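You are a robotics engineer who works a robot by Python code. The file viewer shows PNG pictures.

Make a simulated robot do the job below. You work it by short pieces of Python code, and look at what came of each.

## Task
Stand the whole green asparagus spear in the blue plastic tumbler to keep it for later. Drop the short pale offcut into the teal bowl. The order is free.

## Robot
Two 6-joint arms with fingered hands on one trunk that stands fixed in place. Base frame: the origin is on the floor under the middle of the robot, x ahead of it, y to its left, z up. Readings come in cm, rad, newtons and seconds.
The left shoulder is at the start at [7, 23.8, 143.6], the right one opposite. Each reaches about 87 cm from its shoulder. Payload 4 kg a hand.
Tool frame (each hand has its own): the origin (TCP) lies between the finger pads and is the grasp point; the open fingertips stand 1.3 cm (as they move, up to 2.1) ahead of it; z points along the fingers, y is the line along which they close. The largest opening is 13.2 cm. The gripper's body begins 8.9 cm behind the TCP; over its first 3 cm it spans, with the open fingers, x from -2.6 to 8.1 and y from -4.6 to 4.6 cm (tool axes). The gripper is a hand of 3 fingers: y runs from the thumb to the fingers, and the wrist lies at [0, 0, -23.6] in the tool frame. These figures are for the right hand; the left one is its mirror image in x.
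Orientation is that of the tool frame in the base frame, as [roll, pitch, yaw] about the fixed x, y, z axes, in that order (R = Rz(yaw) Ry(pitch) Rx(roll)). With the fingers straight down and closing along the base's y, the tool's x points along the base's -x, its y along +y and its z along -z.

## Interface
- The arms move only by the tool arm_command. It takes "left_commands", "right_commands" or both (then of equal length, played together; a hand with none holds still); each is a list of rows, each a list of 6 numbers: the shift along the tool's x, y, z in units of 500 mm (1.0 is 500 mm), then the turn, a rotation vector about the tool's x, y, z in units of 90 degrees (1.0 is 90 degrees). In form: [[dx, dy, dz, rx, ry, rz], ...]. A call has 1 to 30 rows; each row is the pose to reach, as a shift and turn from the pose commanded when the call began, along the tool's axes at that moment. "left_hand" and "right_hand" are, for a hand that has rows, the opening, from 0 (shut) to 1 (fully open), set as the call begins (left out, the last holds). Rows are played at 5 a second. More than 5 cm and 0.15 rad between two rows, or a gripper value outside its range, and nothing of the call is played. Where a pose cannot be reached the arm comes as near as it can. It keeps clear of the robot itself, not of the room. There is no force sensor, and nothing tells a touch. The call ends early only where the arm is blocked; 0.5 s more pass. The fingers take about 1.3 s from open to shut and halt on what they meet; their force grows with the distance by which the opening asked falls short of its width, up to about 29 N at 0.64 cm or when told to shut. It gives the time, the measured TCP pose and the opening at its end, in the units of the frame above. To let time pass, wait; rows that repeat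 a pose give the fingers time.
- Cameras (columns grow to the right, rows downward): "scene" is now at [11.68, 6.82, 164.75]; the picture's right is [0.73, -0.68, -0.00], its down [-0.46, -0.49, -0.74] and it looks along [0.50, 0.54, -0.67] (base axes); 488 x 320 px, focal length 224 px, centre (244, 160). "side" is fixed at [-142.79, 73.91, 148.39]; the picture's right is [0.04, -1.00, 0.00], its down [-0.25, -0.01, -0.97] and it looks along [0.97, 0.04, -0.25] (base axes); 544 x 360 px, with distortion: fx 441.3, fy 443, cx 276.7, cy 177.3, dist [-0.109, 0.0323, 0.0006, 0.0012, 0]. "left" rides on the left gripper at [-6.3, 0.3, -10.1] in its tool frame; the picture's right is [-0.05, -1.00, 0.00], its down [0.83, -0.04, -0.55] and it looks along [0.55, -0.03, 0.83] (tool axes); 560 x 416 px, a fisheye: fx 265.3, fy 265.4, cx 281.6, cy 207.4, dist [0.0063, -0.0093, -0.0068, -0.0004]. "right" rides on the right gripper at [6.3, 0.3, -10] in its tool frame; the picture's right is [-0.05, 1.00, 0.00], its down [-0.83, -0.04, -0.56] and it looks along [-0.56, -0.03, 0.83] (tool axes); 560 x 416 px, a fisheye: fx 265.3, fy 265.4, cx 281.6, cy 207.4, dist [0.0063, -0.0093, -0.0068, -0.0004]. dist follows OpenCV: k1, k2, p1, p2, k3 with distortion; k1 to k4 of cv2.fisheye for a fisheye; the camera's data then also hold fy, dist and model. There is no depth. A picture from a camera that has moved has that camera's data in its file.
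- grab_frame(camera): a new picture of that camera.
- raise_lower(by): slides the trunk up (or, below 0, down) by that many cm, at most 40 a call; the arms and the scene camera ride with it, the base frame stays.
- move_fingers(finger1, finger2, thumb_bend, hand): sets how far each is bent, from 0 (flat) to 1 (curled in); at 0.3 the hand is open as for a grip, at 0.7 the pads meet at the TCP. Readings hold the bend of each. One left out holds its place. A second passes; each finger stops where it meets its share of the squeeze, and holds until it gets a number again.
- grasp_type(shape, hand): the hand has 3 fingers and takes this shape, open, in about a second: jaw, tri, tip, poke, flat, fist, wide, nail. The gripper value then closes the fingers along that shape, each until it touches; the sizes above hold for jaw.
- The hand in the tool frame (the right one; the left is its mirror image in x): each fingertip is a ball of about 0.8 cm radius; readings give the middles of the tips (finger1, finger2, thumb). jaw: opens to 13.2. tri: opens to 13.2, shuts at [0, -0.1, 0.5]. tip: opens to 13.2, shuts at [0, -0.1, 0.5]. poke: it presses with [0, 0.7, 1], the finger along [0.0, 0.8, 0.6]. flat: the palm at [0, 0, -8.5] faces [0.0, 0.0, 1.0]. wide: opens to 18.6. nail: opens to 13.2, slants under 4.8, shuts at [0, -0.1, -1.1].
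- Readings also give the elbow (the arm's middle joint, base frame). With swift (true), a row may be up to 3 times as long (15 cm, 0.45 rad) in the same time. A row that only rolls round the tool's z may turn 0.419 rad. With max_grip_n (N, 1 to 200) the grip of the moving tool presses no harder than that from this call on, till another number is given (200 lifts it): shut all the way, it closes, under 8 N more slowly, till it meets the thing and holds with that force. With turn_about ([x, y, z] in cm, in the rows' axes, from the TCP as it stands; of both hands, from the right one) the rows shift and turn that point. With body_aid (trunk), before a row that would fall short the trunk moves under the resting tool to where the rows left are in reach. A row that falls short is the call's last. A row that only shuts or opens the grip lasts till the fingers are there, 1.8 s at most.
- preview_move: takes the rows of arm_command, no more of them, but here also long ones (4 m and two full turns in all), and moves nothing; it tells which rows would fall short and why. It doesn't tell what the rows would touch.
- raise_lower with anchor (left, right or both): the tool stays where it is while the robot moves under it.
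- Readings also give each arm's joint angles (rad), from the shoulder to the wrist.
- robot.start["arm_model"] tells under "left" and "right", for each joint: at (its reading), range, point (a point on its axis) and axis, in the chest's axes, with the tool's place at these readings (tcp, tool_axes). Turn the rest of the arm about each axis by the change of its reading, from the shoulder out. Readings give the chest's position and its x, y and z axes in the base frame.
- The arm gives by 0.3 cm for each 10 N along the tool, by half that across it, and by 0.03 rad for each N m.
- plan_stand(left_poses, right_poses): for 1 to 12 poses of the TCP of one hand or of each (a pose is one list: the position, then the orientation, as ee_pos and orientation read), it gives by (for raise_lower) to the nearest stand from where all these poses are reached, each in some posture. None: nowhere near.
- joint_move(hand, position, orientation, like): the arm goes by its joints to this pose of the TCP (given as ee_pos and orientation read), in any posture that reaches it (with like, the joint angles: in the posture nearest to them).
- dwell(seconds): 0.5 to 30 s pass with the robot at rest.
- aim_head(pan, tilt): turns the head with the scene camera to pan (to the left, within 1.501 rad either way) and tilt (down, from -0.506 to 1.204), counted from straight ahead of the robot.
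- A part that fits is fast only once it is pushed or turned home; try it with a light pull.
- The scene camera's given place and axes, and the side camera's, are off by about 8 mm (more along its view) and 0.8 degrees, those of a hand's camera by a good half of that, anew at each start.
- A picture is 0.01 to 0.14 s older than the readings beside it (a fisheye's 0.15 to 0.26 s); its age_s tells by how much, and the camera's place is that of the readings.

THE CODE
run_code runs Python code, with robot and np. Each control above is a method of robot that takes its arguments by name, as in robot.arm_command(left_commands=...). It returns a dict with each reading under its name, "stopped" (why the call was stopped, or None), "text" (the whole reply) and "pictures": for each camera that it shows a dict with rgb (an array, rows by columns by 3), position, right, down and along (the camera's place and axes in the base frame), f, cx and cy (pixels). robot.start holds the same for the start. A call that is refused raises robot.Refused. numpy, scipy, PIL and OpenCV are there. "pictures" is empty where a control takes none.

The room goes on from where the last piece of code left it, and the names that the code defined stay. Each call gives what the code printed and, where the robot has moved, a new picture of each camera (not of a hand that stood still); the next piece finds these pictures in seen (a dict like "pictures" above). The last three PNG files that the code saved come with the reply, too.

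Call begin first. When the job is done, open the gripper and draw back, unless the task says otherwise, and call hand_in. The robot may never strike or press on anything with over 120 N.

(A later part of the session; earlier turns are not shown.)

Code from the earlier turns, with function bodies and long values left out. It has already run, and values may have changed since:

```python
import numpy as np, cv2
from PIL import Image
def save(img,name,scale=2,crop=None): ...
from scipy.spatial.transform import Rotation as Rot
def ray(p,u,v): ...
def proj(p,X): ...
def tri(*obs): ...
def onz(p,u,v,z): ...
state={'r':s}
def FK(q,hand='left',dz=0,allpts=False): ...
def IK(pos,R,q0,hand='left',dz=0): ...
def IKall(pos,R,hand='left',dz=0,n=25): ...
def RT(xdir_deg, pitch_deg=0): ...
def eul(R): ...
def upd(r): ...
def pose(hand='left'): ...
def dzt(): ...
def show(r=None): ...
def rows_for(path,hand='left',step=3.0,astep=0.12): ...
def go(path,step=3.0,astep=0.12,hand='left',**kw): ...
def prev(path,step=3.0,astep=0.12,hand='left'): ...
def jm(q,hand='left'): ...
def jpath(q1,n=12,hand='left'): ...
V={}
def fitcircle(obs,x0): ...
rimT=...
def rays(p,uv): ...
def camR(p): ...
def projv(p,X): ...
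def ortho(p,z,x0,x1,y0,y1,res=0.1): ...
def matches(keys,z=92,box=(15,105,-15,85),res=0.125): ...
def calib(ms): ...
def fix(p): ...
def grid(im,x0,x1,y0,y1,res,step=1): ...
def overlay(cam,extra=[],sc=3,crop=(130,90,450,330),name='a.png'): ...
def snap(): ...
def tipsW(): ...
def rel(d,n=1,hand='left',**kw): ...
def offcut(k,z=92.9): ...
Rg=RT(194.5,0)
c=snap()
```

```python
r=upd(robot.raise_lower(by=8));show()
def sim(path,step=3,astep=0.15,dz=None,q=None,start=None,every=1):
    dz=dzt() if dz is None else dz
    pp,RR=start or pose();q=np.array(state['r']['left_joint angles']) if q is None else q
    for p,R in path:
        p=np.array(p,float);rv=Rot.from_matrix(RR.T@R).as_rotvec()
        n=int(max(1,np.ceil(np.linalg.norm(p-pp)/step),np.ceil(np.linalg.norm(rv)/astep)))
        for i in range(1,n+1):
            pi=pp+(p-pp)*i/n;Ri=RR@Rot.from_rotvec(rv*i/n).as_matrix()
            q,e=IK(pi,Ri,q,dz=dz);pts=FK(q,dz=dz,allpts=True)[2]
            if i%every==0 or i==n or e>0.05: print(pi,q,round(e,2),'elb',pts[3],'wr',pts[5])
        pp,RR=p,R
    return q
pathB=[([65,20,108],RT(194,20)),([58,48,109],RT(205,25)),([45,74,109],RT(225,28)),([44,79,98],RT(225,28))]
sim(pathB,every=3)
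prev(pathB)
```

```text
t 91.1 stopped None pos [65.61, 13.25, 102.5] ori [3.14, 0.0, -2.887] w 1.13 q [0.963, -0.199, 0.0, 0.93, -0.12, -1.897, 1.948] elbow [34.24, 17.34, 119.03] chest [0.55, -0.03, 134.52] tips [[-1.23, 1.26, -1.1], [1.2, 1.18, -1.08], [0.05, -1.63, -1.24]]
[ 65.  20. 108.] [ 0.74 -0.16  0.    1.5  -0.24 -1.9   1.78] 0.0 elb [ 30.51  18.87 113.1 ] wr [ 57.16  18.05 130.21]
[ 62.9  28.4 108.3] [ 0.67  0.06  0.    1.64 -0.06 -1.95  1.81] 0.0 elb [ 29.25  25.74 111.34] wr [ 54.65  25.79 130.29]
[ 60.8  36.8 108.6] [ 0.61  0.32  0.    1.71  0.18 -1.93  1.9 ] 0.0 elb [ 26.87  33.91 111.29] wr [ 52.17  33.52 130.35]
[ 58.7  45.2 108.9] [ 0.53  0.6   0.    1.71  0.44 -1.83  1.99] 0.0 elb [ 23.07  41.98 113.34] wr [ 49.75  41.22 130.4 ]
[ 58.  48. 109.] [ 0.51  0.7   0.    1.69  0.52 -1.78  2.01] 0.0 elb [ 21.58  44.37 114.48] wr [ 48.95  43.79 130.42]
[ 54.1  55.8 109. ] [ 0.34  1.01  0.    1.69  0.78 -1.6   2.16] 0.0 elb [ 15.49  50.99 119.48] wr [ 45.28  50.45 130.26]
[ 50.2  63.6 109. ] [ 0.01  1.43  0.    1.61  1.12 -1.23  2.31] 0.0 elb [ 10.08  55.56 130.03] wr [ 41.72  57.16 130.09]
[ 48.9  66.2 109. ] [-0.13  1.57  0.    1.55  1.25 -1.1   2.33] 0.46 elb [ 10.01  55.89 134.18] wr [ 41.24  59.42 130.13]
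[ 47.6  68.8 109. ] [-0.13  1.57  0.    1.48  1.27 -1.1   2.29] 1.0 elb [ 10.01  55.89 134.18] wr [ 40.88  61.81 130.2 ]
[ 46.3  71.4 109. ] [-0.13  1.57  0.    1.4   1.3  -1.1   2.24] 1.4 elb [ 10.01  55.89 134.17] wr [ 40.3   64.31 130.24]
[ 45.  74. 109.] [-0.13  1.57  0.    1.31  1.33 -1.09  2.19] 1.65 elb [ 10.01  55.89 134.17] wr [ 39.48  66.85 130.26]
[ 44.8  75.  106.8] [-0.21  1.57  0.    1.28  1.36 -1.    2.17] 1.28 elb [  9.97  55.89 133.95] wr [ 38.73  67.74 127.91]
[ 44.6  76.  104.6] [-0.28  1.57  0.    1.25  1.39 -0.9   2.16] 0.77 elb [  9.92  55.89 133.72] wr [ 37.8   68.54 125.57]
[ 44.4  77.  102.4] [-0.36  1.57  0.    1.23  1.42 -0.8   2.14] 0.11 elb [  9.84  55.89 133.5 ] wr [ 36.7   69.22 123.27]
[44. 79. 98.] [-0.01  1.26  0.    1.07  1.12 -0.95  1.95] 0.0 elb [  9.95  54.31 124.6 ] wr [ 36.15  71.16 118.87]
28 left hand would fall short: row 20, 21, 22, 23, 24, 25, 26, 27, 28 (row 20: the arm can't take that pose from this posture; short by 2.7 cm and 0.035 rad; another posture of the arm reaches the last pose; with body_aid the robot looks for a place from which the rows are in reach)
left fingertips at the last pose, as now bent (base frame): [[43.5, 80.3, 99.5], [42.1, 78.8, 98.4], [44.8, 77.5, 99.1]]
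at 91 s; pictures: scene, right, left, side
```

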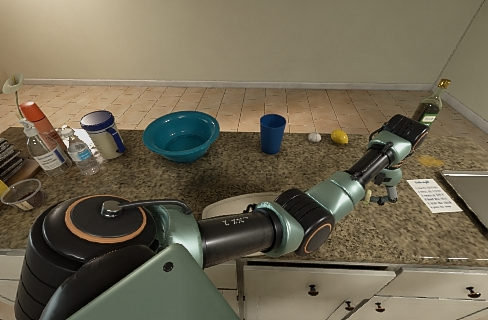

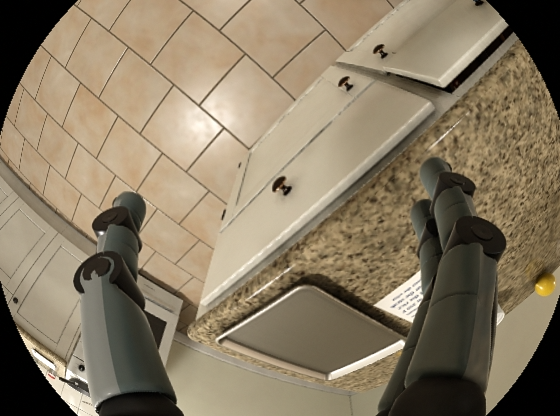

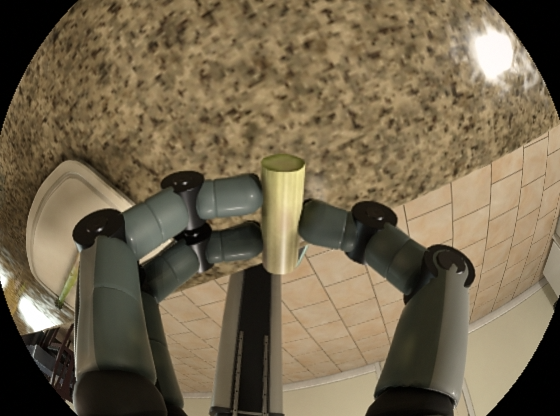

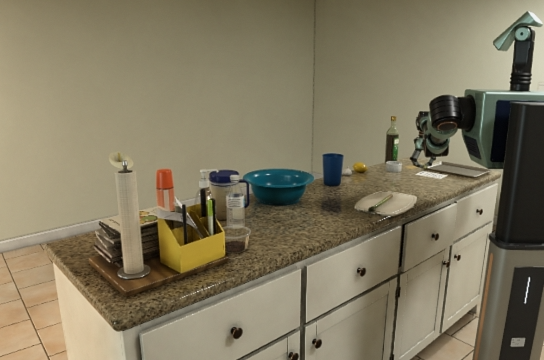

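```python
pathB=[([65,20,108],RT(194,20)),([58,48,108],RT(210,32)),([47,74,107],RT(228,35)),([45.5,79.5,98.5],RT(228,32))]
pp,RR=pose()
sim(pathB,every=3,dz=0,start=(pp+[0,0,9],RR))
```

```text
[ 65.  20. 108.] [ 0.6  -0.15  0.    1.41 -0.22 -1.68  1.81] 0.0 elb [ 27.45  19.19 119.28] wr [ 57.16  18.05 130.21]
[ 62.9  28.4 108. ] [ 0.5   0.04  0.    1.58 -0.1  -1.68  1.86] 0.0 elb [ 24.94  25.12 117.02] wr [ 53.99  25.23 129.66]
[ 60.8  36.8 108. ] [ 0.4   0.27  0.    1.67  0.08 -1.63  1.95] 0.0 elb [ 21.87  32.39 116.48] wr [ 50.96  32.35 129.02]
[ 58.7  45.2 108. ] [ 0.3   0.53  0.    1.7   0.27 -1.52  2.08] 0.0 elb [ 18.08  39.9  118.13] wr [ 48.08  39.4  128.3 ]
[ 58.  48. 108.] [ 0.26  0.61  0.    1.69  0.33 -1.46  2.13] 0.0 elb [ 16.75  42.22 119.17] wr [ 47.16  41.74 128.04]
[ 54.7  55.8 107.7] [ 0.14  0.86  0.    1.66  0.51 -1.32  2.27] 0.0 elb [ 12.85  48.12 123.43] wr [ 44.26  48.34 127.54]
[ 51.4  63.6 107.4] [-0.    1.08  0.    1.56  0.67 -1.13  2.37] 0.0 elb [  9.97  52.14 128.7 ] wr [ 41.48  54.98 127.04]
[ 48.1  71.4 107.1] [-0.12  1.24  0.    1.41  0.82 -0.94  2.4 ] 0.0 elb [  8.71  54.11 132.93] wr [ 38.8   61.68 126.53]
[ 47.  74. 107.] [-0.14  1.26  0.    1.34  0.86 -0.89  2.38] 0.0 elb [  8.62  54.36 133.65] wr [ 37.93  63.93 126.36]
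[ 45.88  78.12 100.62] [ 0.11  1.04  0.    0.99  0.82 -0.85  2.01] 0.0 elb [ 11.74  51.47 127.91] wr [ 37.32  68.63 120.5 ]
[45.5 79.5 98.5] [ 0.22  0.98  0.    0.82  0.82 -0.81  1.86] 0.0 elb [ 13.82  50.46 126.96] wr [ 37.12  70.2  118.54]
at 91 s; pictures: none, as the robot has not moved
```

```python
r=upd(robot.raise_lower(by=9));show()
prev(pathB[:3])
go(pathB[:2],step=2.2)
go(pathB[2:3],step=2)
c=snap();show()
```

```text
t 92.8 stopped None pos [65.44, 13.22, 111.65] ori [3.14, 0.0, -2.887] w 1.13 q [0.962, -0.199, 0.0, 0.932, -0.12, -1.899, 1.948] elbow [34.34, 17.48, 127.91] chest [0.48, -0.08, 143.58] tips [[-1.23, 1.26, -1.1], [1.2, 1.18, -1.08], [0.05, -1.63, -1.24]]
23 every row is in reach
left fingertips at the last pose, as now bent (base frame): [[46.5, 75.2, 108.4], [45.2, 73.7, 107.1], [47.9, 72.5, 107.8]]
t 97.4 stopped None pos [58.1, 48.24, 107.83] ori [-3.137, 0.561, -2.617] w 1.13 q [0.255, 0.625, 0.0, 1.703, 0.344, -1.457, 2.136] elbow [16.66, 42.55, 118.99] chest [0.39, 0.11, 143.51] tips [[-1.23, 1.26, -1.1], [1.2, 1.18, -1.08], [0.05, -1.63, -1.24]]
t 101.3 stopped None pos [47.05, 74.0, 107.23] ori [3.141, 0.61, -2.304] w 1.13 q [-0.199, 1.316, 0.0, 1.374, 0.892, -0.867, 2.435] elbow [8.32, 54.75, 134.93] chest [0.4, 0.14, 143.58] tips [[-1.2, 1.22, -1.07], [1.2, 1.18, -1.08], [0.05, -1.63, -1.24]]
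t 101.8 stopped None pos [47.06, 73.99, 107.23] ori [-3.139, 0.611, -2.301] w 1.13 q [-0.197, 1.314, 0.0, 1.374, 0.892, -0.869, 2.435] elbow [8.32, 54.75, 134.93] chest [0.41, 0.13, 143.58] tips [[-1.2, 1.22, -1.07], [1.2, 1.18, -1.08], [0.05, -1.63, -1.24]]
at 102 s; pictures: scene, right, left, side
```

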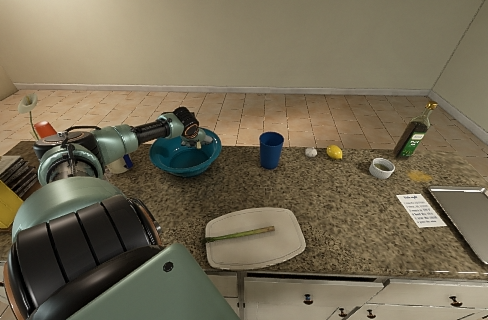

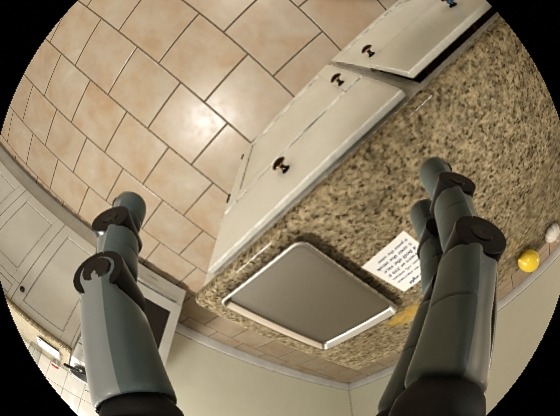

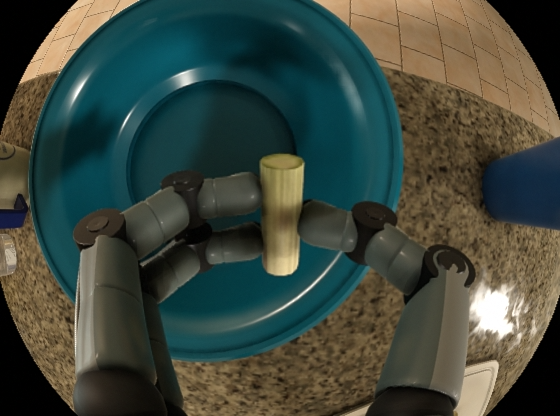

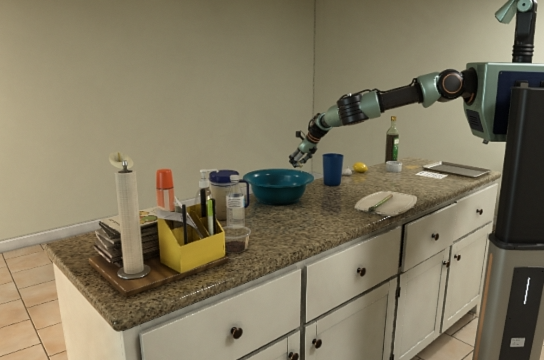

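```python
path=[([45.5,80.5,103],RT(228,31)),([45.3,81.3,97.8],RT(228,29))]
sim(path);prev(path)
go(path,step=1.5)
c=snap();save(c['rgb'],'a.png',1.5)
r=upd(robot.arm_command(left_commands=[[0]*6]*4,left_hand=0.3));show()
upd(robot.dwell(seconds=1.5))
go([([46,77,108],RT(228,35))],step=2)
c=snap();save(c['rgb'],'b.png',1.5)
```

```text
[ 46.54  76.16 105.82] [-0.05  1.2   0.    1.22  0.89 -0.9   2.23] 0.0 elb [  9.46  53.7  131.85] wr [ 37.76  66.44 125.49]
[ 46.02  78.33 104.41] [ 0.06  1.13  0.    1.07  0.9  -0.91  2.06] 0.0 elb [ 10.9   52.85 130.23] wr [ 37.56  68.95 124.38]
[ 45.5  80.5 103. ] [ 0.2   1.07  0.    0.89  0.89 -0.91  1.88] 0.0 elb [ 13.11  51.94 129.15] wr [ 37.35  71.46 123.26]
[ 45.4  80.9 100.4] [ 0.31  1.    0.    0.74  0.85 -0.88  1.77] 0.0 elb [ 15.18  50.82 128.06] wr [ 37.49  72.13 120.87]
[45.3 81.3 97.8] [ 0.46  0.93  0.    0.52  0.81 -0.83  1.62] 0.0 elb [ 18.2   49.62 127.91] wr [ 37.63  72.79 118.47]
5 every row is in reach
left fingertips at the last pose, as now bent (base frame): [[44.7, 82.4, 99.2], [43.4, 80.8, 98.1], [46.1, 79.6, 98.8]]
t 104.3 stopped None pos [45.27, 81.21, 97.53] ori [3.135, 0.505, -2.306] w 1.16 q [0.405, 0.949, 0.0, 0.588, 0.822, -0.838, 1.665] elbow [16.98, 49.9, 127.76] chest [0.38, 0.21, 143.57] tips [[-1.15, 1.28, -1.12], [1.2, 1.18, -1.08], [0.05, -1.63, -1.24]]
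t 106.9 stopped None pos [45.26, 81.2, 97.55] ori [3.135, 0.504, -2.306] w 3.82 q [0.407, 0.949, 0.0, 0.59, 0.82, -0.838, 1.667] elbow [16.98, 49.9, 127.76] chest [0.34, 0.21, 143.57] tips [[-1.14, 2.8, -1.11], [1.21, 2.81, -1.05], [-0.08, -2.93, -1.24]]
t 110.2 stopped None pos [46.16, 76.89, 108.09] ori [-3.137, 0.607, -2.302] w 3.82 q [-0.216, 1.365, 0.0, 1.285, 1.016, -0.812, 2.332] elbow [8.41, 54.98, 136.25] chest [0.33, 0.2, 143.56] tips [[-1.14, 2.8, -1.11], [1.21, 2.81, -1.05], [-0.08, -2.93, -1.24]]
at 111 s; pictures: scene, left, side, a.png, b.png
```

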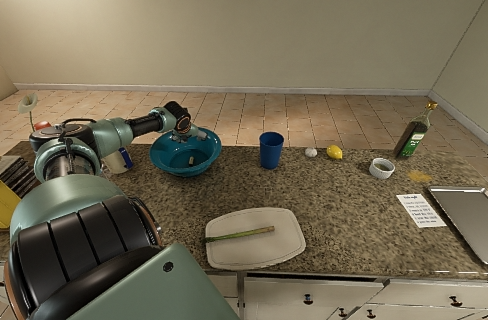

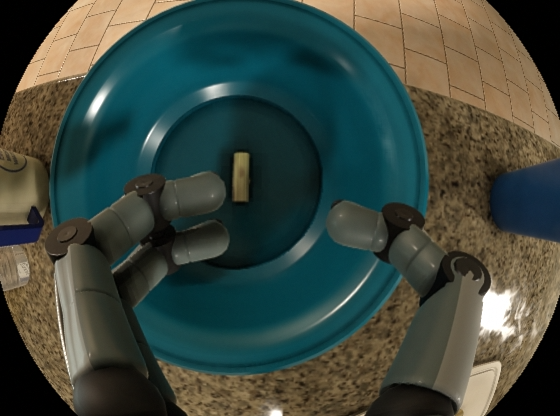

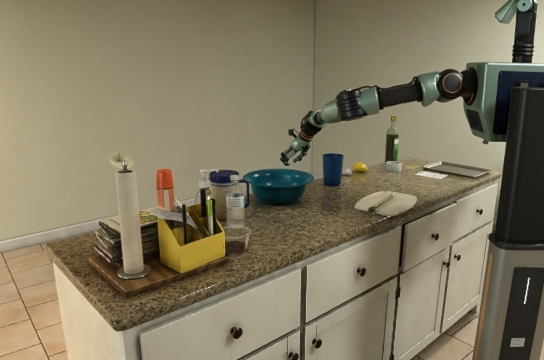

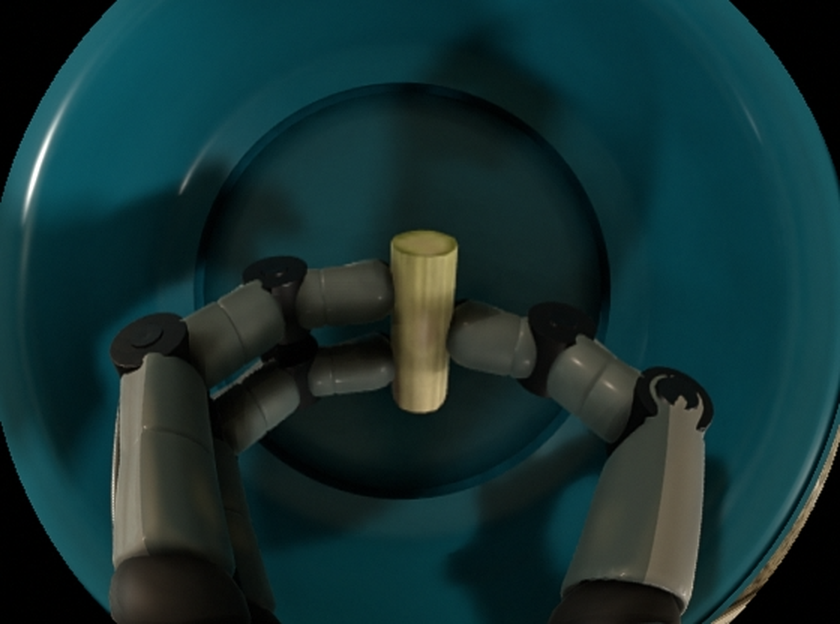

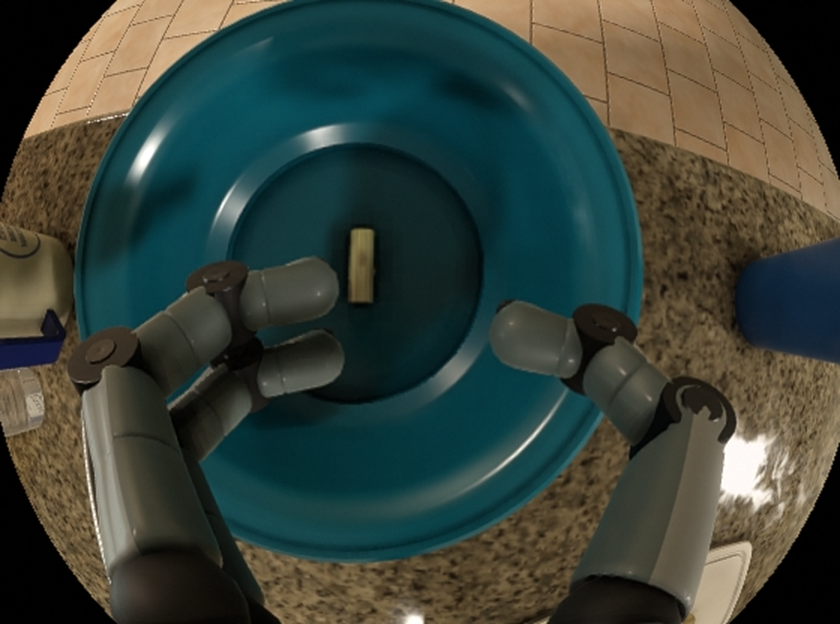

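```python
path=[([50,55,110],RT(215,25)),([45,38,106],RT(180,10))]
path2=[([42,38,104],RT(90,0))]
path3=[([38,38,104],RT(-32,0))]
sim(path+path2+path3,every=4)
prev(path)
```

```text
[ 48.06  65.95 109.05] [-0.22  1.38  0.    1.57  0.97 -0.99  2.46] 0.0 elb [  8.63  55.3  136.97] wr [ 39.29  58.11 129.54]
[ 50.  55. 110.] [ 0.02  1.1   0.    1.78  0.8  -1.38  2.38] 0.0 elb [ 10.38  52.38 129.09] wr [ 41.82  49.28 131.42]
[ 47.14  45.29 107.71] [ 0.02  0.95  0.    1.93  0.82 -1.56  2.11] 0.0 elb [ 10.33  49.93 125.04] wr [ 40.81  43.13 130.38]
[ 45.  38. 106.] [ 0.06  0.71  0.    2.    0.73 -1.78  1.85] 0.0 elb [ 11.51  44.81 119.6 ] wr [ 40.9   38.01 129.27]
[ 43.91  38.   105.27] [ 0.06  0.72  0.    1.97  0.78 -1.81  1.28] 0.0 elb [ 11.5   45.06 119.81] wr [ 41.24  38.79 128.74]
[ 42.82  38.   104.55] [ 0.08  0.69  0.    1.94  0.76 -1.88  0.68] 0.0 elb [ 11.91  44.18 119.14] wr [ 41.79  38.68 128.14]
[ 42.  38. 104.] [ 0.08  0.65  0.    1.94  0.7  -1.94  0.23] 0.0 elb [ 12.16  43.11 118.33] wr [ 42.01  38.   127.63]
[ 40.93  38.   104.  ] [ 0.04  0.68  0.    1.97  0.74 -1.92 -0.3 ] 0.0 elb [ 11.1   44.06 118.89] wr [ 40.94  38.   127.63]
[ 39.87  38.   104.  ] [ 0.    0.72  0.    2.01  0.77 -1.9  -0.83] 0.0 elb [ 10.06  45.08 119.6 ] wr [ 39.88  38.   127.63]
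[ 38.8  38.  104. ] [-0.04  0.77  0.    2.04  0.81 -1.86 -1.37] 0.0 elb [  9.04  46.16 120.5 ] wr [ 38.81  38.   127.63]
[ 38.  38. 104.] [-0.08  0.81  0.    2.07  0.84 -1.84 -1.76] 0.0 elb [  8.3   47.02 121.31] wr [ 38.01  38.   127.63]
15 every row is in reach
left fingertips at the last pose, as now bent (base frame): [[45.8, 40.8, 107.2], [43.4, 40.9, 106.8], [44.6, 35.1, 107.1]]
at 111 s; pictures: scene, side
```

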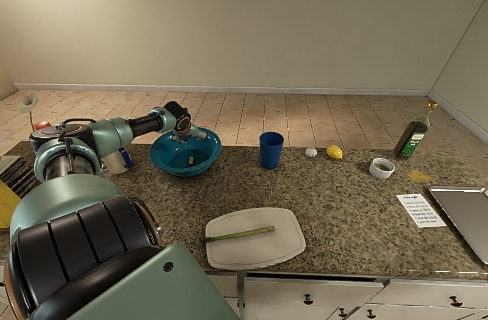

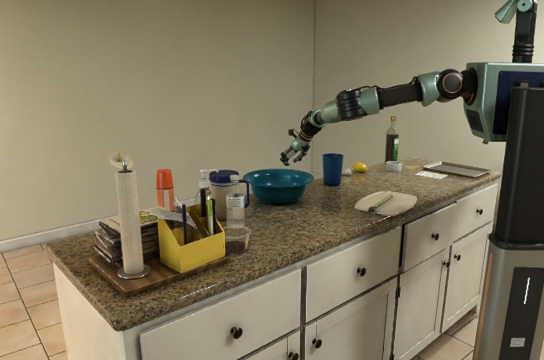

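```python
go(path,step=2.5,left_hand=1.0);V[14]=snap()
go([([45,40,104],RT(135,0))]);V[15]=snap()
go([([39,31,104],RT(60,0))]);V[16]=snap()
go([([34,38,104],RT(10,0))]);V[17]=snap()
go([([33,40.5,103],RT(-32,0))]);V[18]=snap()
Image.fromarray(np.vstack([np.hstack([V[14]['rgb'],V[15]['rgb']]),np.hstack([V[16]['rgb'],V[17]['rgb']])])).save('a.png')
```

```text
t 115.3 stopped None pos [44.73, 38.03, 105.78] ori [3.138, 0.173, -3.14] w 13.19 q [0.038, 0.735, 0.0, 2.019, 0.74, -1.768, 1.871] elbow [10.69, 45.29, 119.61] chest [0.52, 0.17, 143.62] tips [[-1.24, 7.39, 0.48], [1.17, 7.45, 0.5], [0.0, -7.43, 0.46]]
t 117.7 stopped None pos [45.11, 40.0, 104.11] ori [-3.141, 0.0, 2.347] w 13.19 q [0.18, 0.632, 0.0, 1.81, 0.672, -1.939, 0.929] elbow [14.54, 42.61, 118.76] chest [0.55, 0.15, 143.62] tips [[-1.24, 7.39, 0.48], [1.17, 7.45, 0.5], [0.0, -7.43, 0.46]]
t 120.0 stopped None pos [40.83, 33.9, 103.76] ori [3.13, 0.008, 1.461] w 13.19 q [0.047, 0.532, 0.0, 2.044, 0.602, -2.004, 0.152] elbow [11.37, 39.58, 116.26] chest [0.49, 0.03, 143.52] tips [[-1.24, 7.39, 0.48], [1.17, 7.45, 0.5], [0.0, -7.43, 0.46]]
t 123.1 stopped None pos [34.0, 38.0, 104.06] ori [-3.14, 0.001, 0.171] w 13.19 q [-0.305, 1.115, 0.0, 2.204, 1.026, -1.578, -0.84] elbow [5.56, 52.4, 129.25] chest [0.43, 0.17, 143.58] tips [[-1.24, 7.39, 0.48], [1.17, 7.45, 0.5], [0.0, -7.43, 0.46]]
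t 125.5 stopped None pos [33.12, 40.58, 102.96] ori [-3.14, 0.004, -0.557] w 13.19 q [-0.546, 1.513, 0.0, 2.171, 1.192, -1.162, -1.464] elbow [8.69, 55.88, 140.48] chest [0.48, 0.17, 143.53] tips [[-1.24, 7.39, 0.48], [1.17, 7.45, 0.5], [0.0, -7.43, 0.46]]
at 126 s; pictures: scene, left, side, a.png
```

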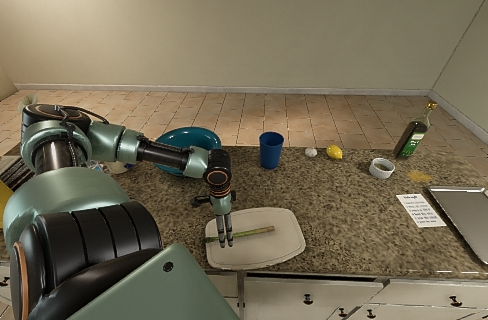

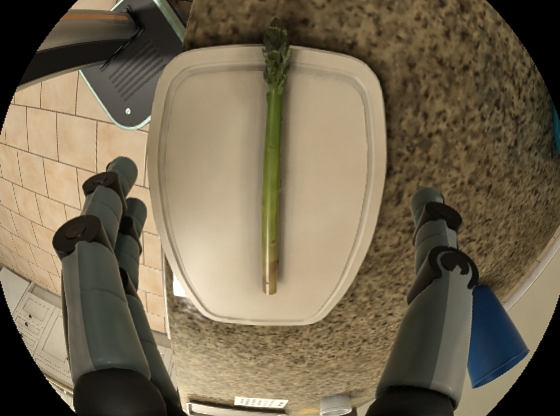

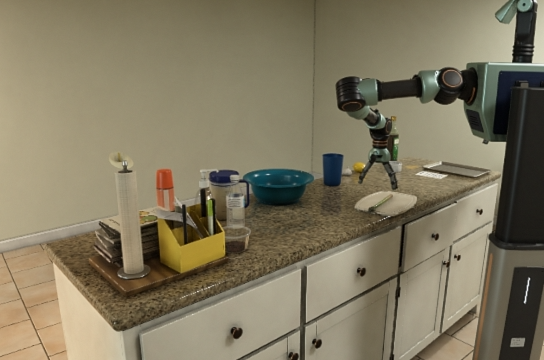

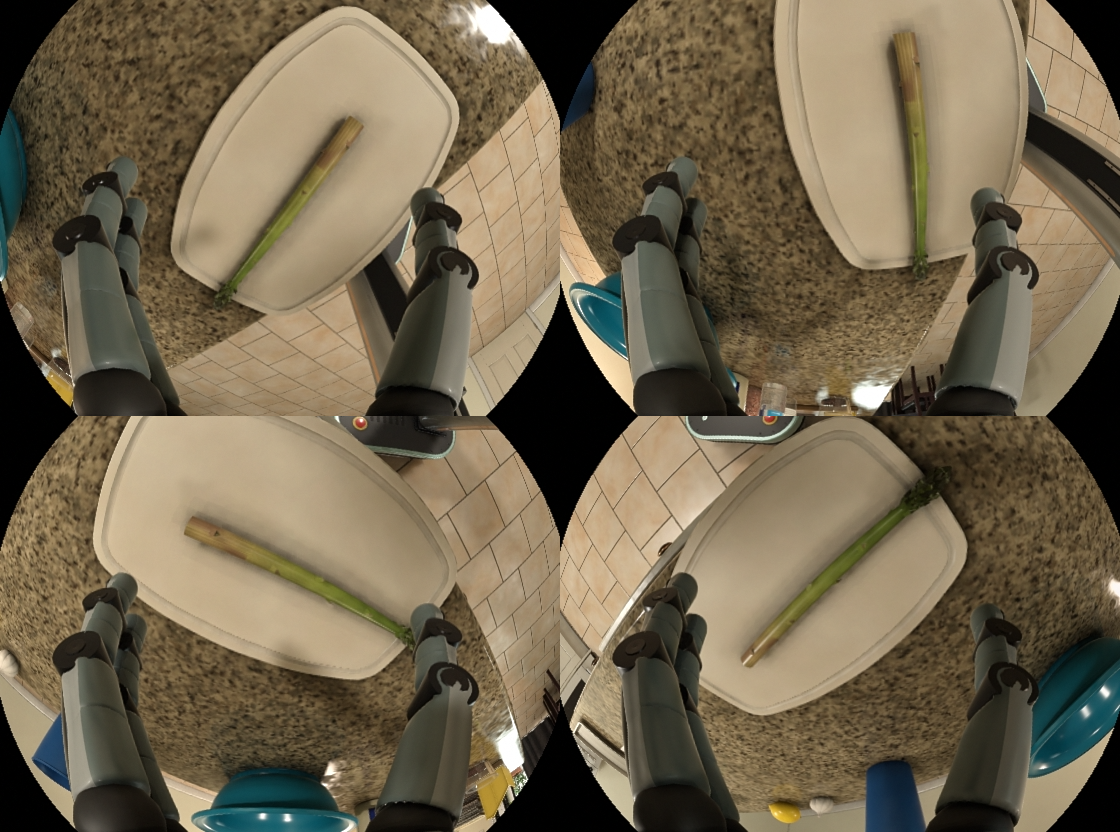

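```python
ms=matches([0,1,2,3,4,5,6,7,8,9,12,13,14,15,16,17,18])
cal=calib(ms);print(cal[:3],np.degrees(cal[3:6]),cal[6])
ub=np.array([np.cos(np.radians(-32)),np.sin(np.radians(-32)),0]);vb=np.array([-ub[1],ub[0],0]);c0=np.array([37.7,37.6,0])
def strip(p,z,L=15,W=3.5,res=0.025):
    a=np.arange(-L,L,res);b=np.arange(W,-W,-res);A,B=np.meshgrid(a,b)
    X=c0+A[...,None]*ub+B[...,None]*vb+[0,0,z]
    uv,t=projv(p,X);im=cv2.remap(p['rgb'],uv[...,0].astype('f4'),uv[...,1].astype('f4'),cv2.INTER_CUBIC)
    return grid(im,-L,L,-W,W,res)
Image.fromarray(np.vstack([strip(fix(V[k]),93.8) for k in (14,15,16,17,18)])).save('a.png')
for k in (14,15,16,17,18):
    d=fix(V[k])['position']-c0;print(k,d@ub,d@vb,d[2])
```

```text
4388 before 0.3866974115371775 after 0.10158979919872557
[ 0.25 -0.27  0.53] [-0.19  0.25  0.57] 91.98617958983655
14 9.448547366339938 6.555981603006241 116.29152256504207
15 11.089068596605035 4.754023971065993 113.58304221131746
16 7.251021023887506 -6.935411105520465 113.3299636908629
17 -8.07563917670849 -5.569153310092025 113.71374279385938
18 -11.764412649082841 -0.011052237489858285 112.50348737351219
at 126 s; pictures: a.png
```

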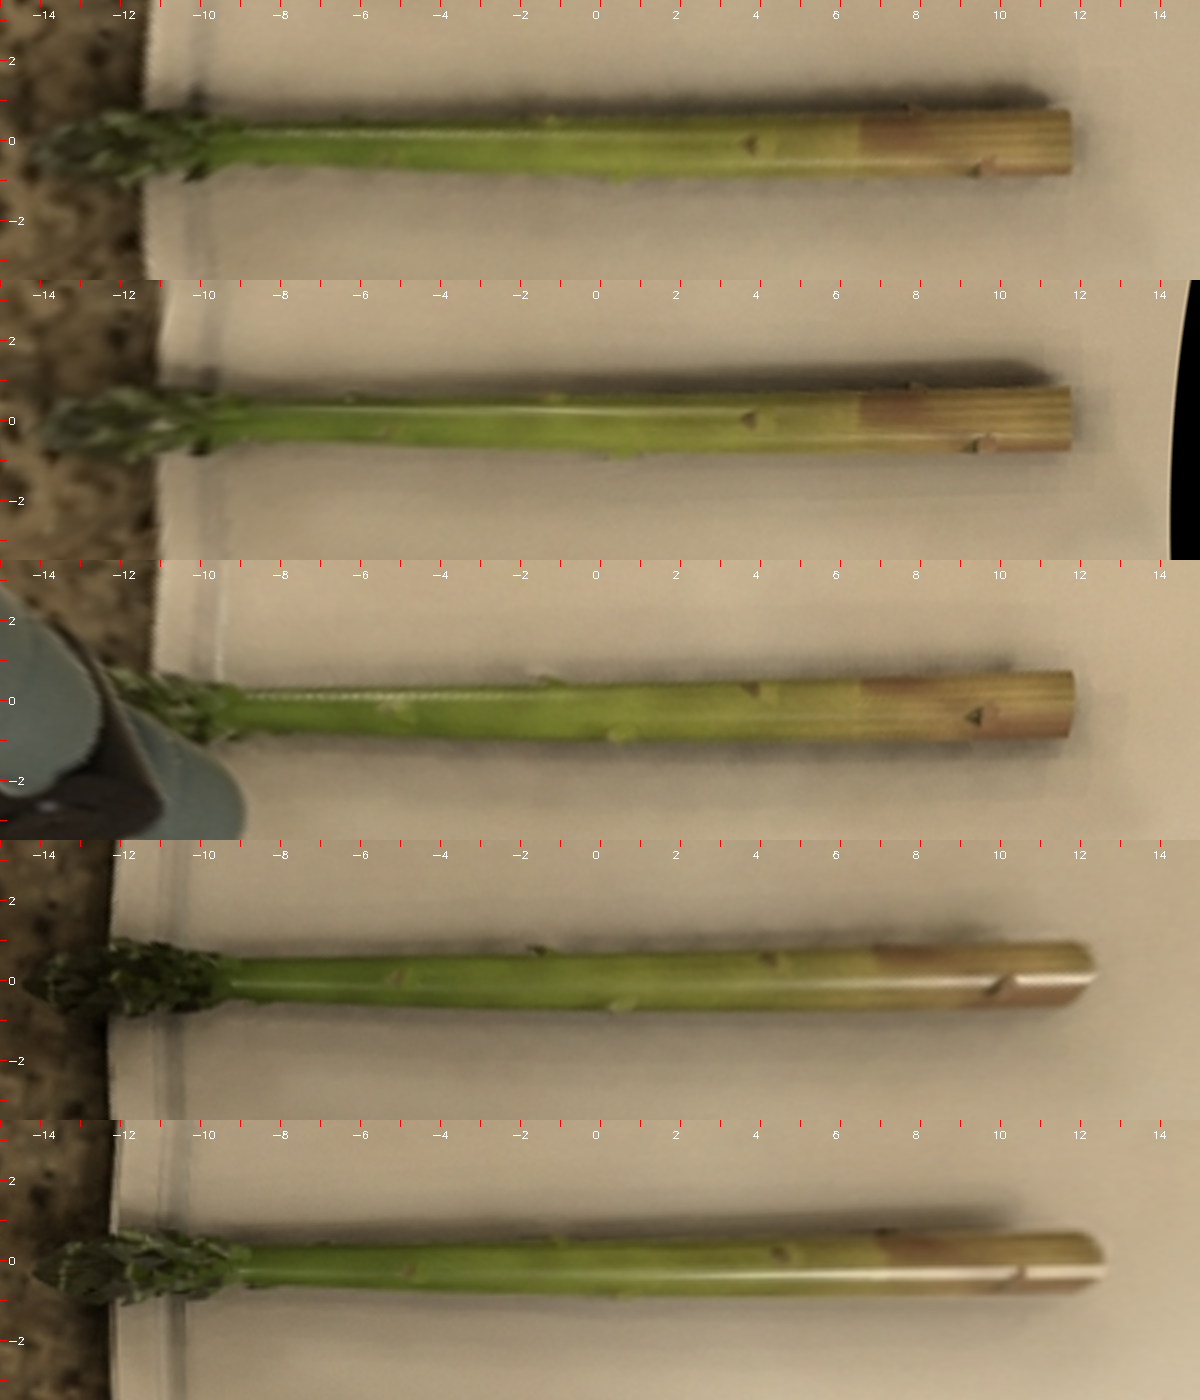

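```python
rimT2=[(fix(p),pts) for p,pts in rimT]
print(fitcircle(rimT2,[74,55,105,5]))
gp=c0-6.2*ub-0.1*vb;print(gp)
r=upd(robot.raise_lower(by=4.5,anchor='left'));show()
Rs=RT(-32,0)
full=[([gp[0],gp[1],92.8],Rs),([gp[0],gp[1],98],Rs),([42,42,104],Rs),([45,42,104],RT(60,0)),([46,42,104],RT(150,0)),([48,42,106],RT(205,0)),([56,46,118],RT(205,45)),([64,52,128],RT(205,80))]
q=sim(full,every=5)
for dz in (0,-6,-12):
    print('dz',dz)
    sim([([73,56.4,128],RT(205,85)),([73,56.4,118],RT(205,85)),([76,57.8,110],RT(205,72)),([64,52,114],RT(205,72))],dz=dz,q=q,start=(np.array([64,52,128.]),RT(205,80)),every=3)
```

```text
(array([ 72.24,  56.05, 106.71,   5.31]), np.float64(0.2701820100419354))
[32.39 40.8   0.  ]
t 127.8 stopped None pos [33.07, 40.59, 102.97] ori [-3.14, 0.004, -0.555] w 13.19 q [-0.401, 1.058, 0.0, 2.086, 0.937, -1.454, -1.681] elbow [3.59, 51.63, 132.18] chest [0.35, 0.19, 147.8] tips [[-1.24, 7.39, 0.48], [1.17, 7.45, 0.5], [0.0, -7.43, 0.46]]
[32.39 40.8  92.8 ] [-0.34  0.67  0.    1.82  0.64 -1.43 -1.97] 0.0 elb [  1.59  43.81 123.2 ] wr [ 32.4   40.8  116.43]
[32.39 40.8  98.  ] [-0.38  0.85  0.    1.97  0.78 -1.47 -1.83] 0.0 elb [  1.98  47.85 127.01] wr [ 32.4   40.8  121.63]
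[ 42.  42. 104.] [ 0.03  0.71  0.    1.8   0.73 -1.77 -1.98] 0.0 elb [ 10.7   44.71 123.61] wr [ 42.01  42.   127.63]
[ 43.36  42.   104.  ] [ 0.08  0.67  0.    1.75  0.68 -1.79 -1.29] 0.0 elb [ 12.08  43.64 122.97] wr [ 43.37  42.   127.63]
[ 44.73  42.   104.  ] [ 0.13  0.63  0.    1.7   0.64 -1.81 -0.59] 0.0 elb [ 13.48  42.64 122.52] wr [ 44.74  42.   127.63]
[ 45.  42. 104.] [ 0.14  0.62  0.    1.69  0.63 -1.81 -0.45] 0.0 elb [ 13.76  42.45 122.45] wr [ 45.01  42.   127.63]
[ 45.45  42.   104.  ] [ 0.16  0.61  0.    1.67  0.62 -1.82  0.25] 0.0 elb [ 14.23  42.14 122.35] wr [ 45.46  42.01 127.63]
[ 45.91  42.   104.  ] [ 0.18  0.6   0.    1.66  0.61 -1.82  0.95] 0.0 elb [ 14.69  41.83 122.27] wr [ 45.92  42.01 127.63]
[ 46.  42. 104.] [ 0.18  0.59  0.    1.65  0.6  -1.82  1.09] 0.0 elb [ 14.79  41.77 122.26] wr [ 46.01  42.01 127.63]
[ 47.43  42.   105.43] [ 0.24  0.58  0.    1.62  0.58 -1.86  1.76] 0.0 elb [ 16.45  41.28 122.48] wr [ 47.43  42.01 129.06]
[ 48.  42. 106.] [ 0.27  0.57  0.    1.61  0.57 -1.87  2.03] 0.0 elb [ 17.13  41.08 122.6 ] wr [ 48.    42.01 129.63]
[ 54.67  45.33 116.  ] [ 0.1   0.76  0.    1.97  0.41 -1.44  2.25] 0.0 elb [ 12.24  45.85 124.94] wr [ 41.63  39.26 134.75]
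[ 56.  46. 118.] [ 0.07  0.78  0.    2.    0.33 -1.34  2.29] 0.0 elb [ 11.54  46.33 125.26] wr [ 40.86  38.94 134.71]
[ 64.  52. 128.] [ 0.1   0.76  0.    1.84 -0.17 -0.78  2.51] 0.0 elb [ 12.25  46.02 125.1 ] wr [ 42.91  42.17 132.11]
dz 0
[ 70.75  55.3  128.  ] [ 0.38  0.66  0.    1.56 -0.11 -0.64  2.28] 0.0 elb [ 19.24  43.4  121.27] wr [ 49.46  45.38 130.58]
[ 73.   56.4 128. ] [ 0.46  0.61  0.    1.43 -0.13 -0.56  2.23] 0.0 elb [ 21.42  42.28 121.62] wr [ 51.66  46.45 130.06]
[ 73.   56.4 120.5] [ 0.41  0.55  0.    1.3  -0.35 -0.39  2.42] 0.0 elb [ 20.67  40.5  119.81] wr [ 51.66  46.45 122.56]
[ 73.   56.4 118. ] [ 0.4   0.52  0.    1.23 -0.47 -0.33  2.52] 0.0 elb [ 20.69  39.83 119.37] wr [ 51.67  46.45 120.06]
[ 76.   57.8 110. ] [ 0.61  0.46  0.    0.84 -0.1  -0.29  2.07] 0.0 elb [ 26.03  38.02 121.96] wr [ 55.63  48.31 117.31]
[ 68.8   54.32 112.4 ] [ 0.26  0.55  0.    1.41 -0.13 -0.56  2.27] 0.0 elb [ 17.06  40.67 118.2 ] wr [ 48.43  44.83 119.71]
[ 64.  52. 114.] [ 0.08  0.64  0.    1.68 -0.16 -0.7   2.41] 0.0 elb [ 12.1   42.86 118.28] wr [ 43.63  42.5  121.31]
dz -6
[ 70.75  55.3  128.  ] [ 0.47  0.7   0.    1.62  0.01 -0.77  2.18] 0.0 elb [ 20.74  44.52 117.23] wr [ 49.46  45.38 130.58]
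[ 73.   56.4 128. ] [ 0.54  0.65  0.    1.5  -0.01 -0.68  2.13] 0.0 elb [ 22.77  43.29 117.48] wr [ 51.66  46.45 130.06]
[ 73.   56.4 120.5] [ 0.45  0.6   0.    1.41 -0.16 -0.52  2.26] 0.0 elb [ 21.18  41.96 115.2 ] wr [ 51.66  46.45 122.56]
[ 73.   56.4 118. ] [ 0.43  0.58  0.    1.37 -0.23 -0.47  2.32] 0.0 elb [ 20.88  41.38 114.57] wr [ 51.66  46.45 120.06]
[ 76.   57.8 110. ] [ 0.6   0.51  0.    1.04  0.01 -0.47  1.99] 0.0 elb [ 25.26  39.36 116.22] wr [ 55.63  48.31 117.31]
[ 68.8   54.32 112.4 ] [ 0.29  0.62  0.    1.54 -0.01 -0.71  2.21] 0.0 elb [ 17.41  42.54 113.69] wr [ 48.43  44.83 119.71]
[ 64.  52. 114.] [ 0.12  0.74  0.    1.8  -0.03 -0.84  2.38] 0.0 elb [ 12.82  45.33 114.49] wr [ 43.63  42.5  121.31]
dz -12
[ 70.75  55.3  128.  ] [ 0.59  0.72  0.    1.65  0.1  -0.89  2.09] 0.0 elb [ 22.86  45.02 113.37] wr [ 49.46  45.38 130.58]
[ 73.   56.4 128. ] [ 0.65  0.67  0.    1.53  0.08 -0.8   2.03] 0.0 elb [ 24.7   43.76 113.65] wr [ 51.66  46.46 130.06]
[ 73.   56.4 120.5] [ 0.52  0.64  0.    1.49 -0.04 -0.65  2.15] 0.0 elb [ 22.37  43.08 110.98] wr [ 51.66  46.45 122.56]
[ 73.   56.4 118. ] [ 0.49  0.63  0.    1.46 -0.08 -0.6   2.2 ] 0.0 elb [ 21.8   42.67 110.2 ] wr [ 51.66  46.45 120.06]
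[ 76.   57.8 110. ] [ 0.63  0.55  0.    1.17  0.08 -0.63  1.94] 0.0 elb [ 25.51  40.51 111.32] wr [ 55.63  48.31 117.31]
[ 68.8   54.32 112.4 ] [ 0.35  0.69  0.    1.63  0.08 -0.85  2.17] 0.0 elb [ 18.44  44.14 109.52] wr [ 48.43  44.83 119.71]
[ 64.  52. 114.] [ 0.19  0.83  0.    1.88  0.09 -0.97  2.35] 0.0 elb [ 14.08  47.43 111.01] wr [ 43.63  42.5  121.31]
at 128 s; pictures: scene, right, side
```

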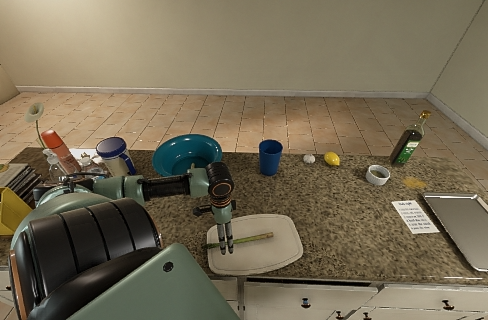

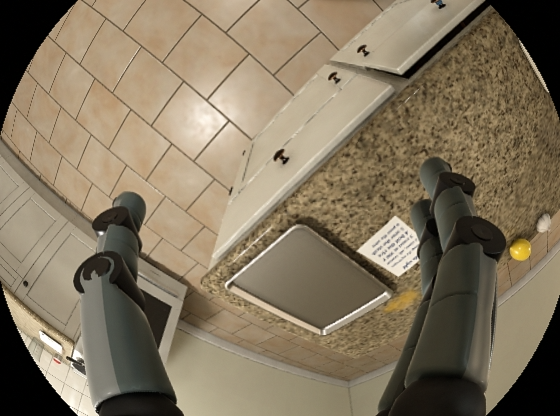

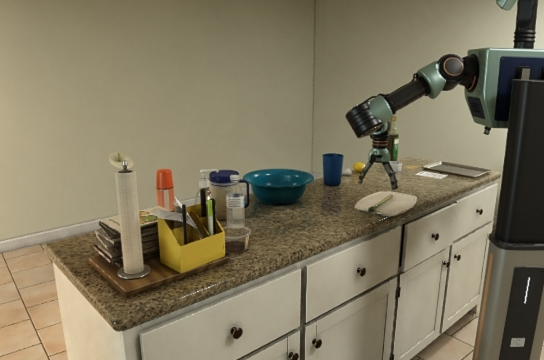

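```python
r=upd(robot.arm_command(left_commands=[[0]*6]*2,left_hand=0.21));show()
go([([gp[0],gp[1],96],Rs)],step=1.5)
V[19]=snap();show();overlay(V[19],[gp+[0,0,93.75]+ub*k for k in (-2,0,2,10,18)],name='a.png')
```

```text
t 130.2 stopped None pos [32.91, 40.56, 103.03] ori [-3.14, 0.004, -0.555] w 2.84 q [-0.405, 1.063, 0.0, 2.087, 0.939, -1.45, -1.677] elbow [3.41, 51.77, 132.21] chest [0.33, 0.19, 147.81] tips [[-1.12, 2.21, -1.07], [1.2, 2.13, -1.09], [-0.01, -2.22, -1.25]]
t 131.7 stopped None pos [32.35, 41.05, 95.98] ori [3.138, -0.004, -0.56] w 2.8 q [-0.379, 0.796, 0.0, 1.916, 0.737, -1.438, -1.883] elbow [1.3, 46.64, 126.0] chest [0.32, 0.16, 147.81] tips [[-1.12, 2.21, -1.07], [1.2, 2.13, -1.09], [-0.01, -2.22, -1.25]]
t 132.2 stopped None pos [32.34, 41.05, 95.99] ori [3.138, -0.004, -0.558] w 2.8 q [-0.379, 0.796, 0.0, 1.918, 0.737, -1.438, -1.881] elbow [1.3, 46.64, 126.0] chest [0.32, 0.16, 147.81] tips [[-1.12, 2.21, -1.07], [1.2, 2.13, -1.09], [-0.01, -2.22, -1.25]]
at 132 s; pictures: scene, left, side, a.png
```

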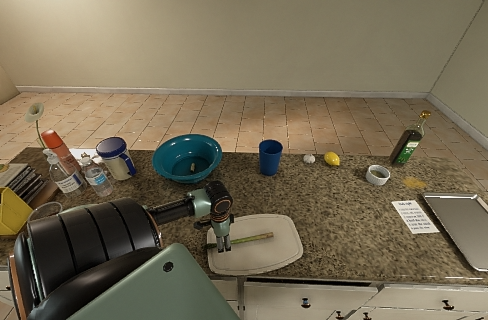

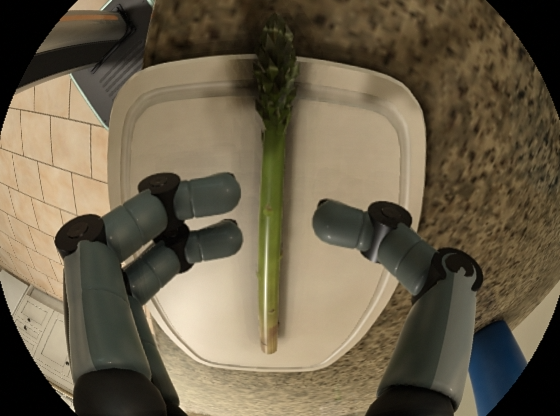

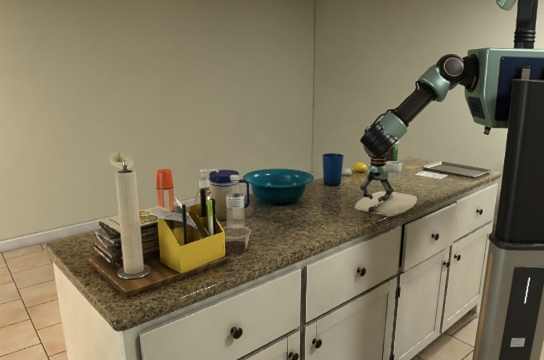

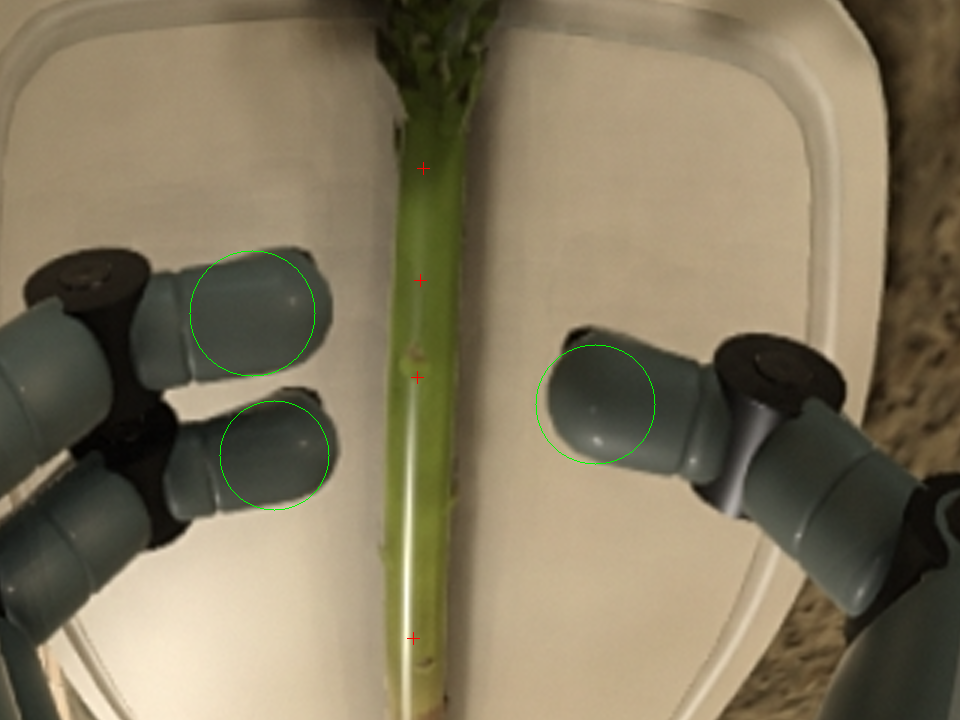

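```python
gp=c0-5.8*ub+0.03*vb
go([([gp[0],gp[1],93.4],Rs)],step=0.8)
snap();show()
for i in range(4):
    t0=np.array(state['r']['left_fingertips'])
    rel([0,0,-0.2]);snap();print(state['r']['left_ee_pos'],state['r']['left_orientation'],tipsW()[:,2],state['r']['left_joint angles'],state['r']['left_fingertips'])
    if np.abs(np.array(state['r']['left_fingertips'])-t0).max()>0.001: break
c=snap();show();overlay(c,[])
```

```text
t 133.3 stopped None pos [32.79, 40.53, 93.49] ori [-3.138, 0.004, -0.557] w 2.8 q [-0.332, 0.677, 0.0, 1.841, 0.632, -1.452, -1.96] elbow [1.76, 44.06, 123.15] chest [0.33, 0.14, 147.81] tips [[-1.12, 2.21, -1.07], [1.2, 2.13, -1.09], [-0.01, -2.22, -1.25]]
t 133.8 stopped None pos [32.79, 40.53, 93.5] ori [-3.138, 0.004, -0.557] w 2.8 q [-0.333, 0.677, 0.0, 1.841, 0.632, -1.452, -1.958] elbow [1.76, 43.98, 123.34] chest [0.32, 0.16, 147.81] tips [[-1.12, 2.21, -1.07], [1.2, 2.13, -1.09], [-0.01, -2.22, -1.25]]
[32.81, 40.65, 93.29] [-3.138, 0.004, -0.557] [94.36 94.37 94.55] [-0.332, 0.67, 0.0, 1.838, 0.625, -1.45, -1.963] [[-1.12, 2.21, -1.07], [1.2, 2.13, -1.09], [-0.01, -2.22, -1.25]]
[32.86, 40.57, 93.08] [-3.138, 0.004, -0.557] [94.15 94.16 94.34] [-0.328, 0.663, 0.0, 1.831, 0.62, -1.45, -1.969] [[-1.12, 2.21, -1.07], [1.2, 2.13, -1.09], [-0.01, -2.22, -1.25]]
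[32.79, 40.53, 92.92] [-3.138, 0.004, -0.557] [93.99 94.   94.18] [-0.328, 0.66, 0.0, 1.824, 0.618, -1.445, -1.972] [[-1.12, 2.21, -1.07], [1.2, 2.13, -1.09], [-0.01, -2.22, -1.25]]
[32.86, 40.52, 92.65] [-3.138, 0.004, -0.557] [93.72 93.73 93.91] [-0.328, 0.654, 0.0, 1.82, 0.613, -1.442, -1.976] [[-1.12, 2.21, -1.07], [1.2, 2.13, -1.09], [-0.01, -2.22, -1.25]]
t 138.6 stopped None pos [32.78, 40.55, 92.6] ori [-3.138, 0.004, -0.557] w 2.8 q [-0.328, 0.654, 0.0, 1.82, 0.613, -1.442, -1.976] elbow [1.44, 43.31, 123.0] chest [0.32, 0.16, 147.81] tips [[-1.12, 2.21, -1.07], [1.2, 2.13, -1.09], [-0.01, -2.22, -1.25]]
at 139 s; pictures: scene, left, side, a.png
```

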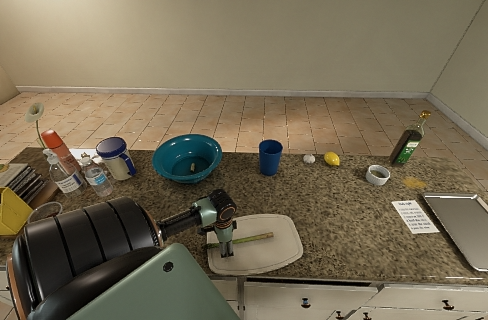

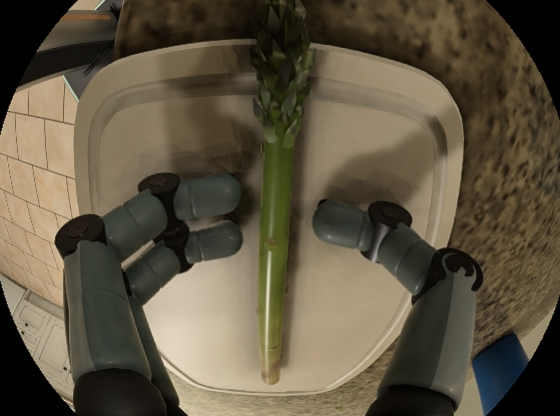

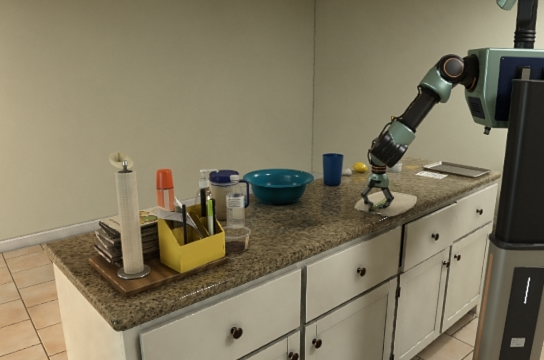

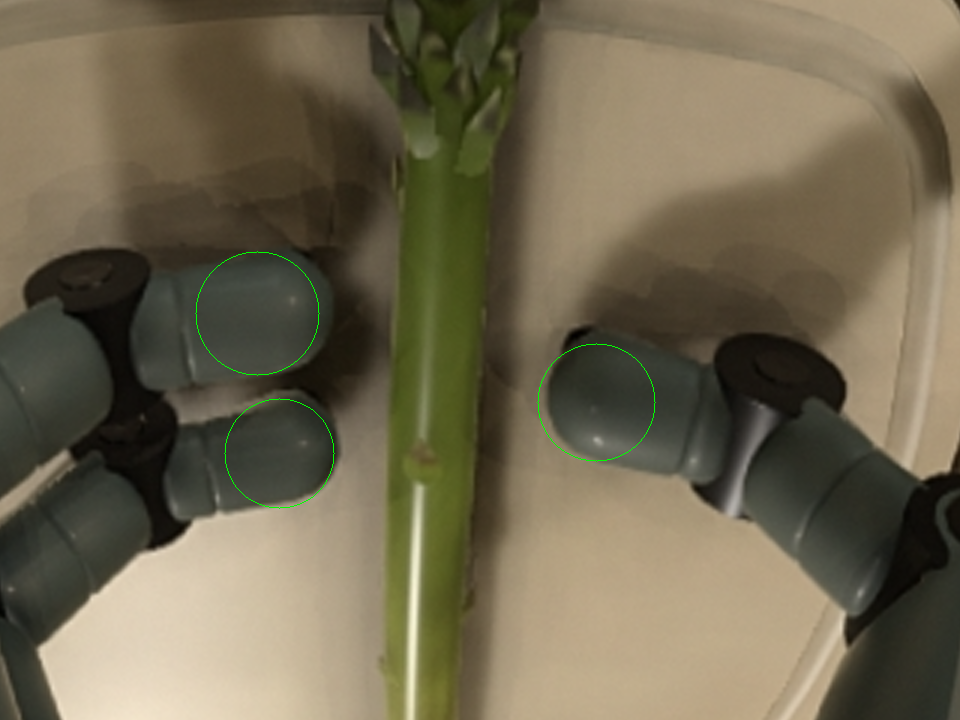

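```python
for i in range(3):
    t0=np.array(state['r']['left_fingertips'])
    rel([0,0,-0.15]);snap();print(state['r']['left_ee_pos'],state['r']['left_orientation'],tipsW()[:,2],state['r']['left_joint angles'],state['r']['left_fingertips'],state['r']['chest position'])
    if np.abs(np.array(state['r']['left_fingertips'])-t0).max()>0.001: break
c=snap();show();overlay(c,[])
```

```text
[32.83, 40.58, 92.5] [-3.138, 0.004, -0.557] [93.57 93.58 93.76] [-0.328, 0.654, 0.0, 1.817, 0.613, -1.44, -1.979] [[-1.12, 2.21, -1.07], [1.2, 2.13, -1.09], [-0.01, -2.22, -1.25]] [0.37, 0.13, 147.89]
[32.82, 40.59, 92.47] [-3.138, 0.006, -0.557] [93.58 93.55 93.73] [-0.325, 0.651, 0.0, 1.813, 0.611, -1.442, -1.981] [[-1.15, 2.14, -1.11], [1.2, 2.13, -1.09], [-0.01, -2.22, -1.25]] [0.31, 0.12, 147.89]
t 141.2 stopped None pos [32.81, 40.57, 92.5] ori [-3.14, 0.004, -0.559] w 2.71 q [-0.325, 0.651, 0.0, 1.813, 0.613, -1.442, -1.983] elbow [1.48, 43.12, 122.68] chest [0.29, 0.12, 147.89] tips [[-1.15, 2.14, -1.11], [1.21, 2.12, -1.04], [-0.01, -2.22, -1.25]]
at 141 s; pictures: scene, side, a.png
```

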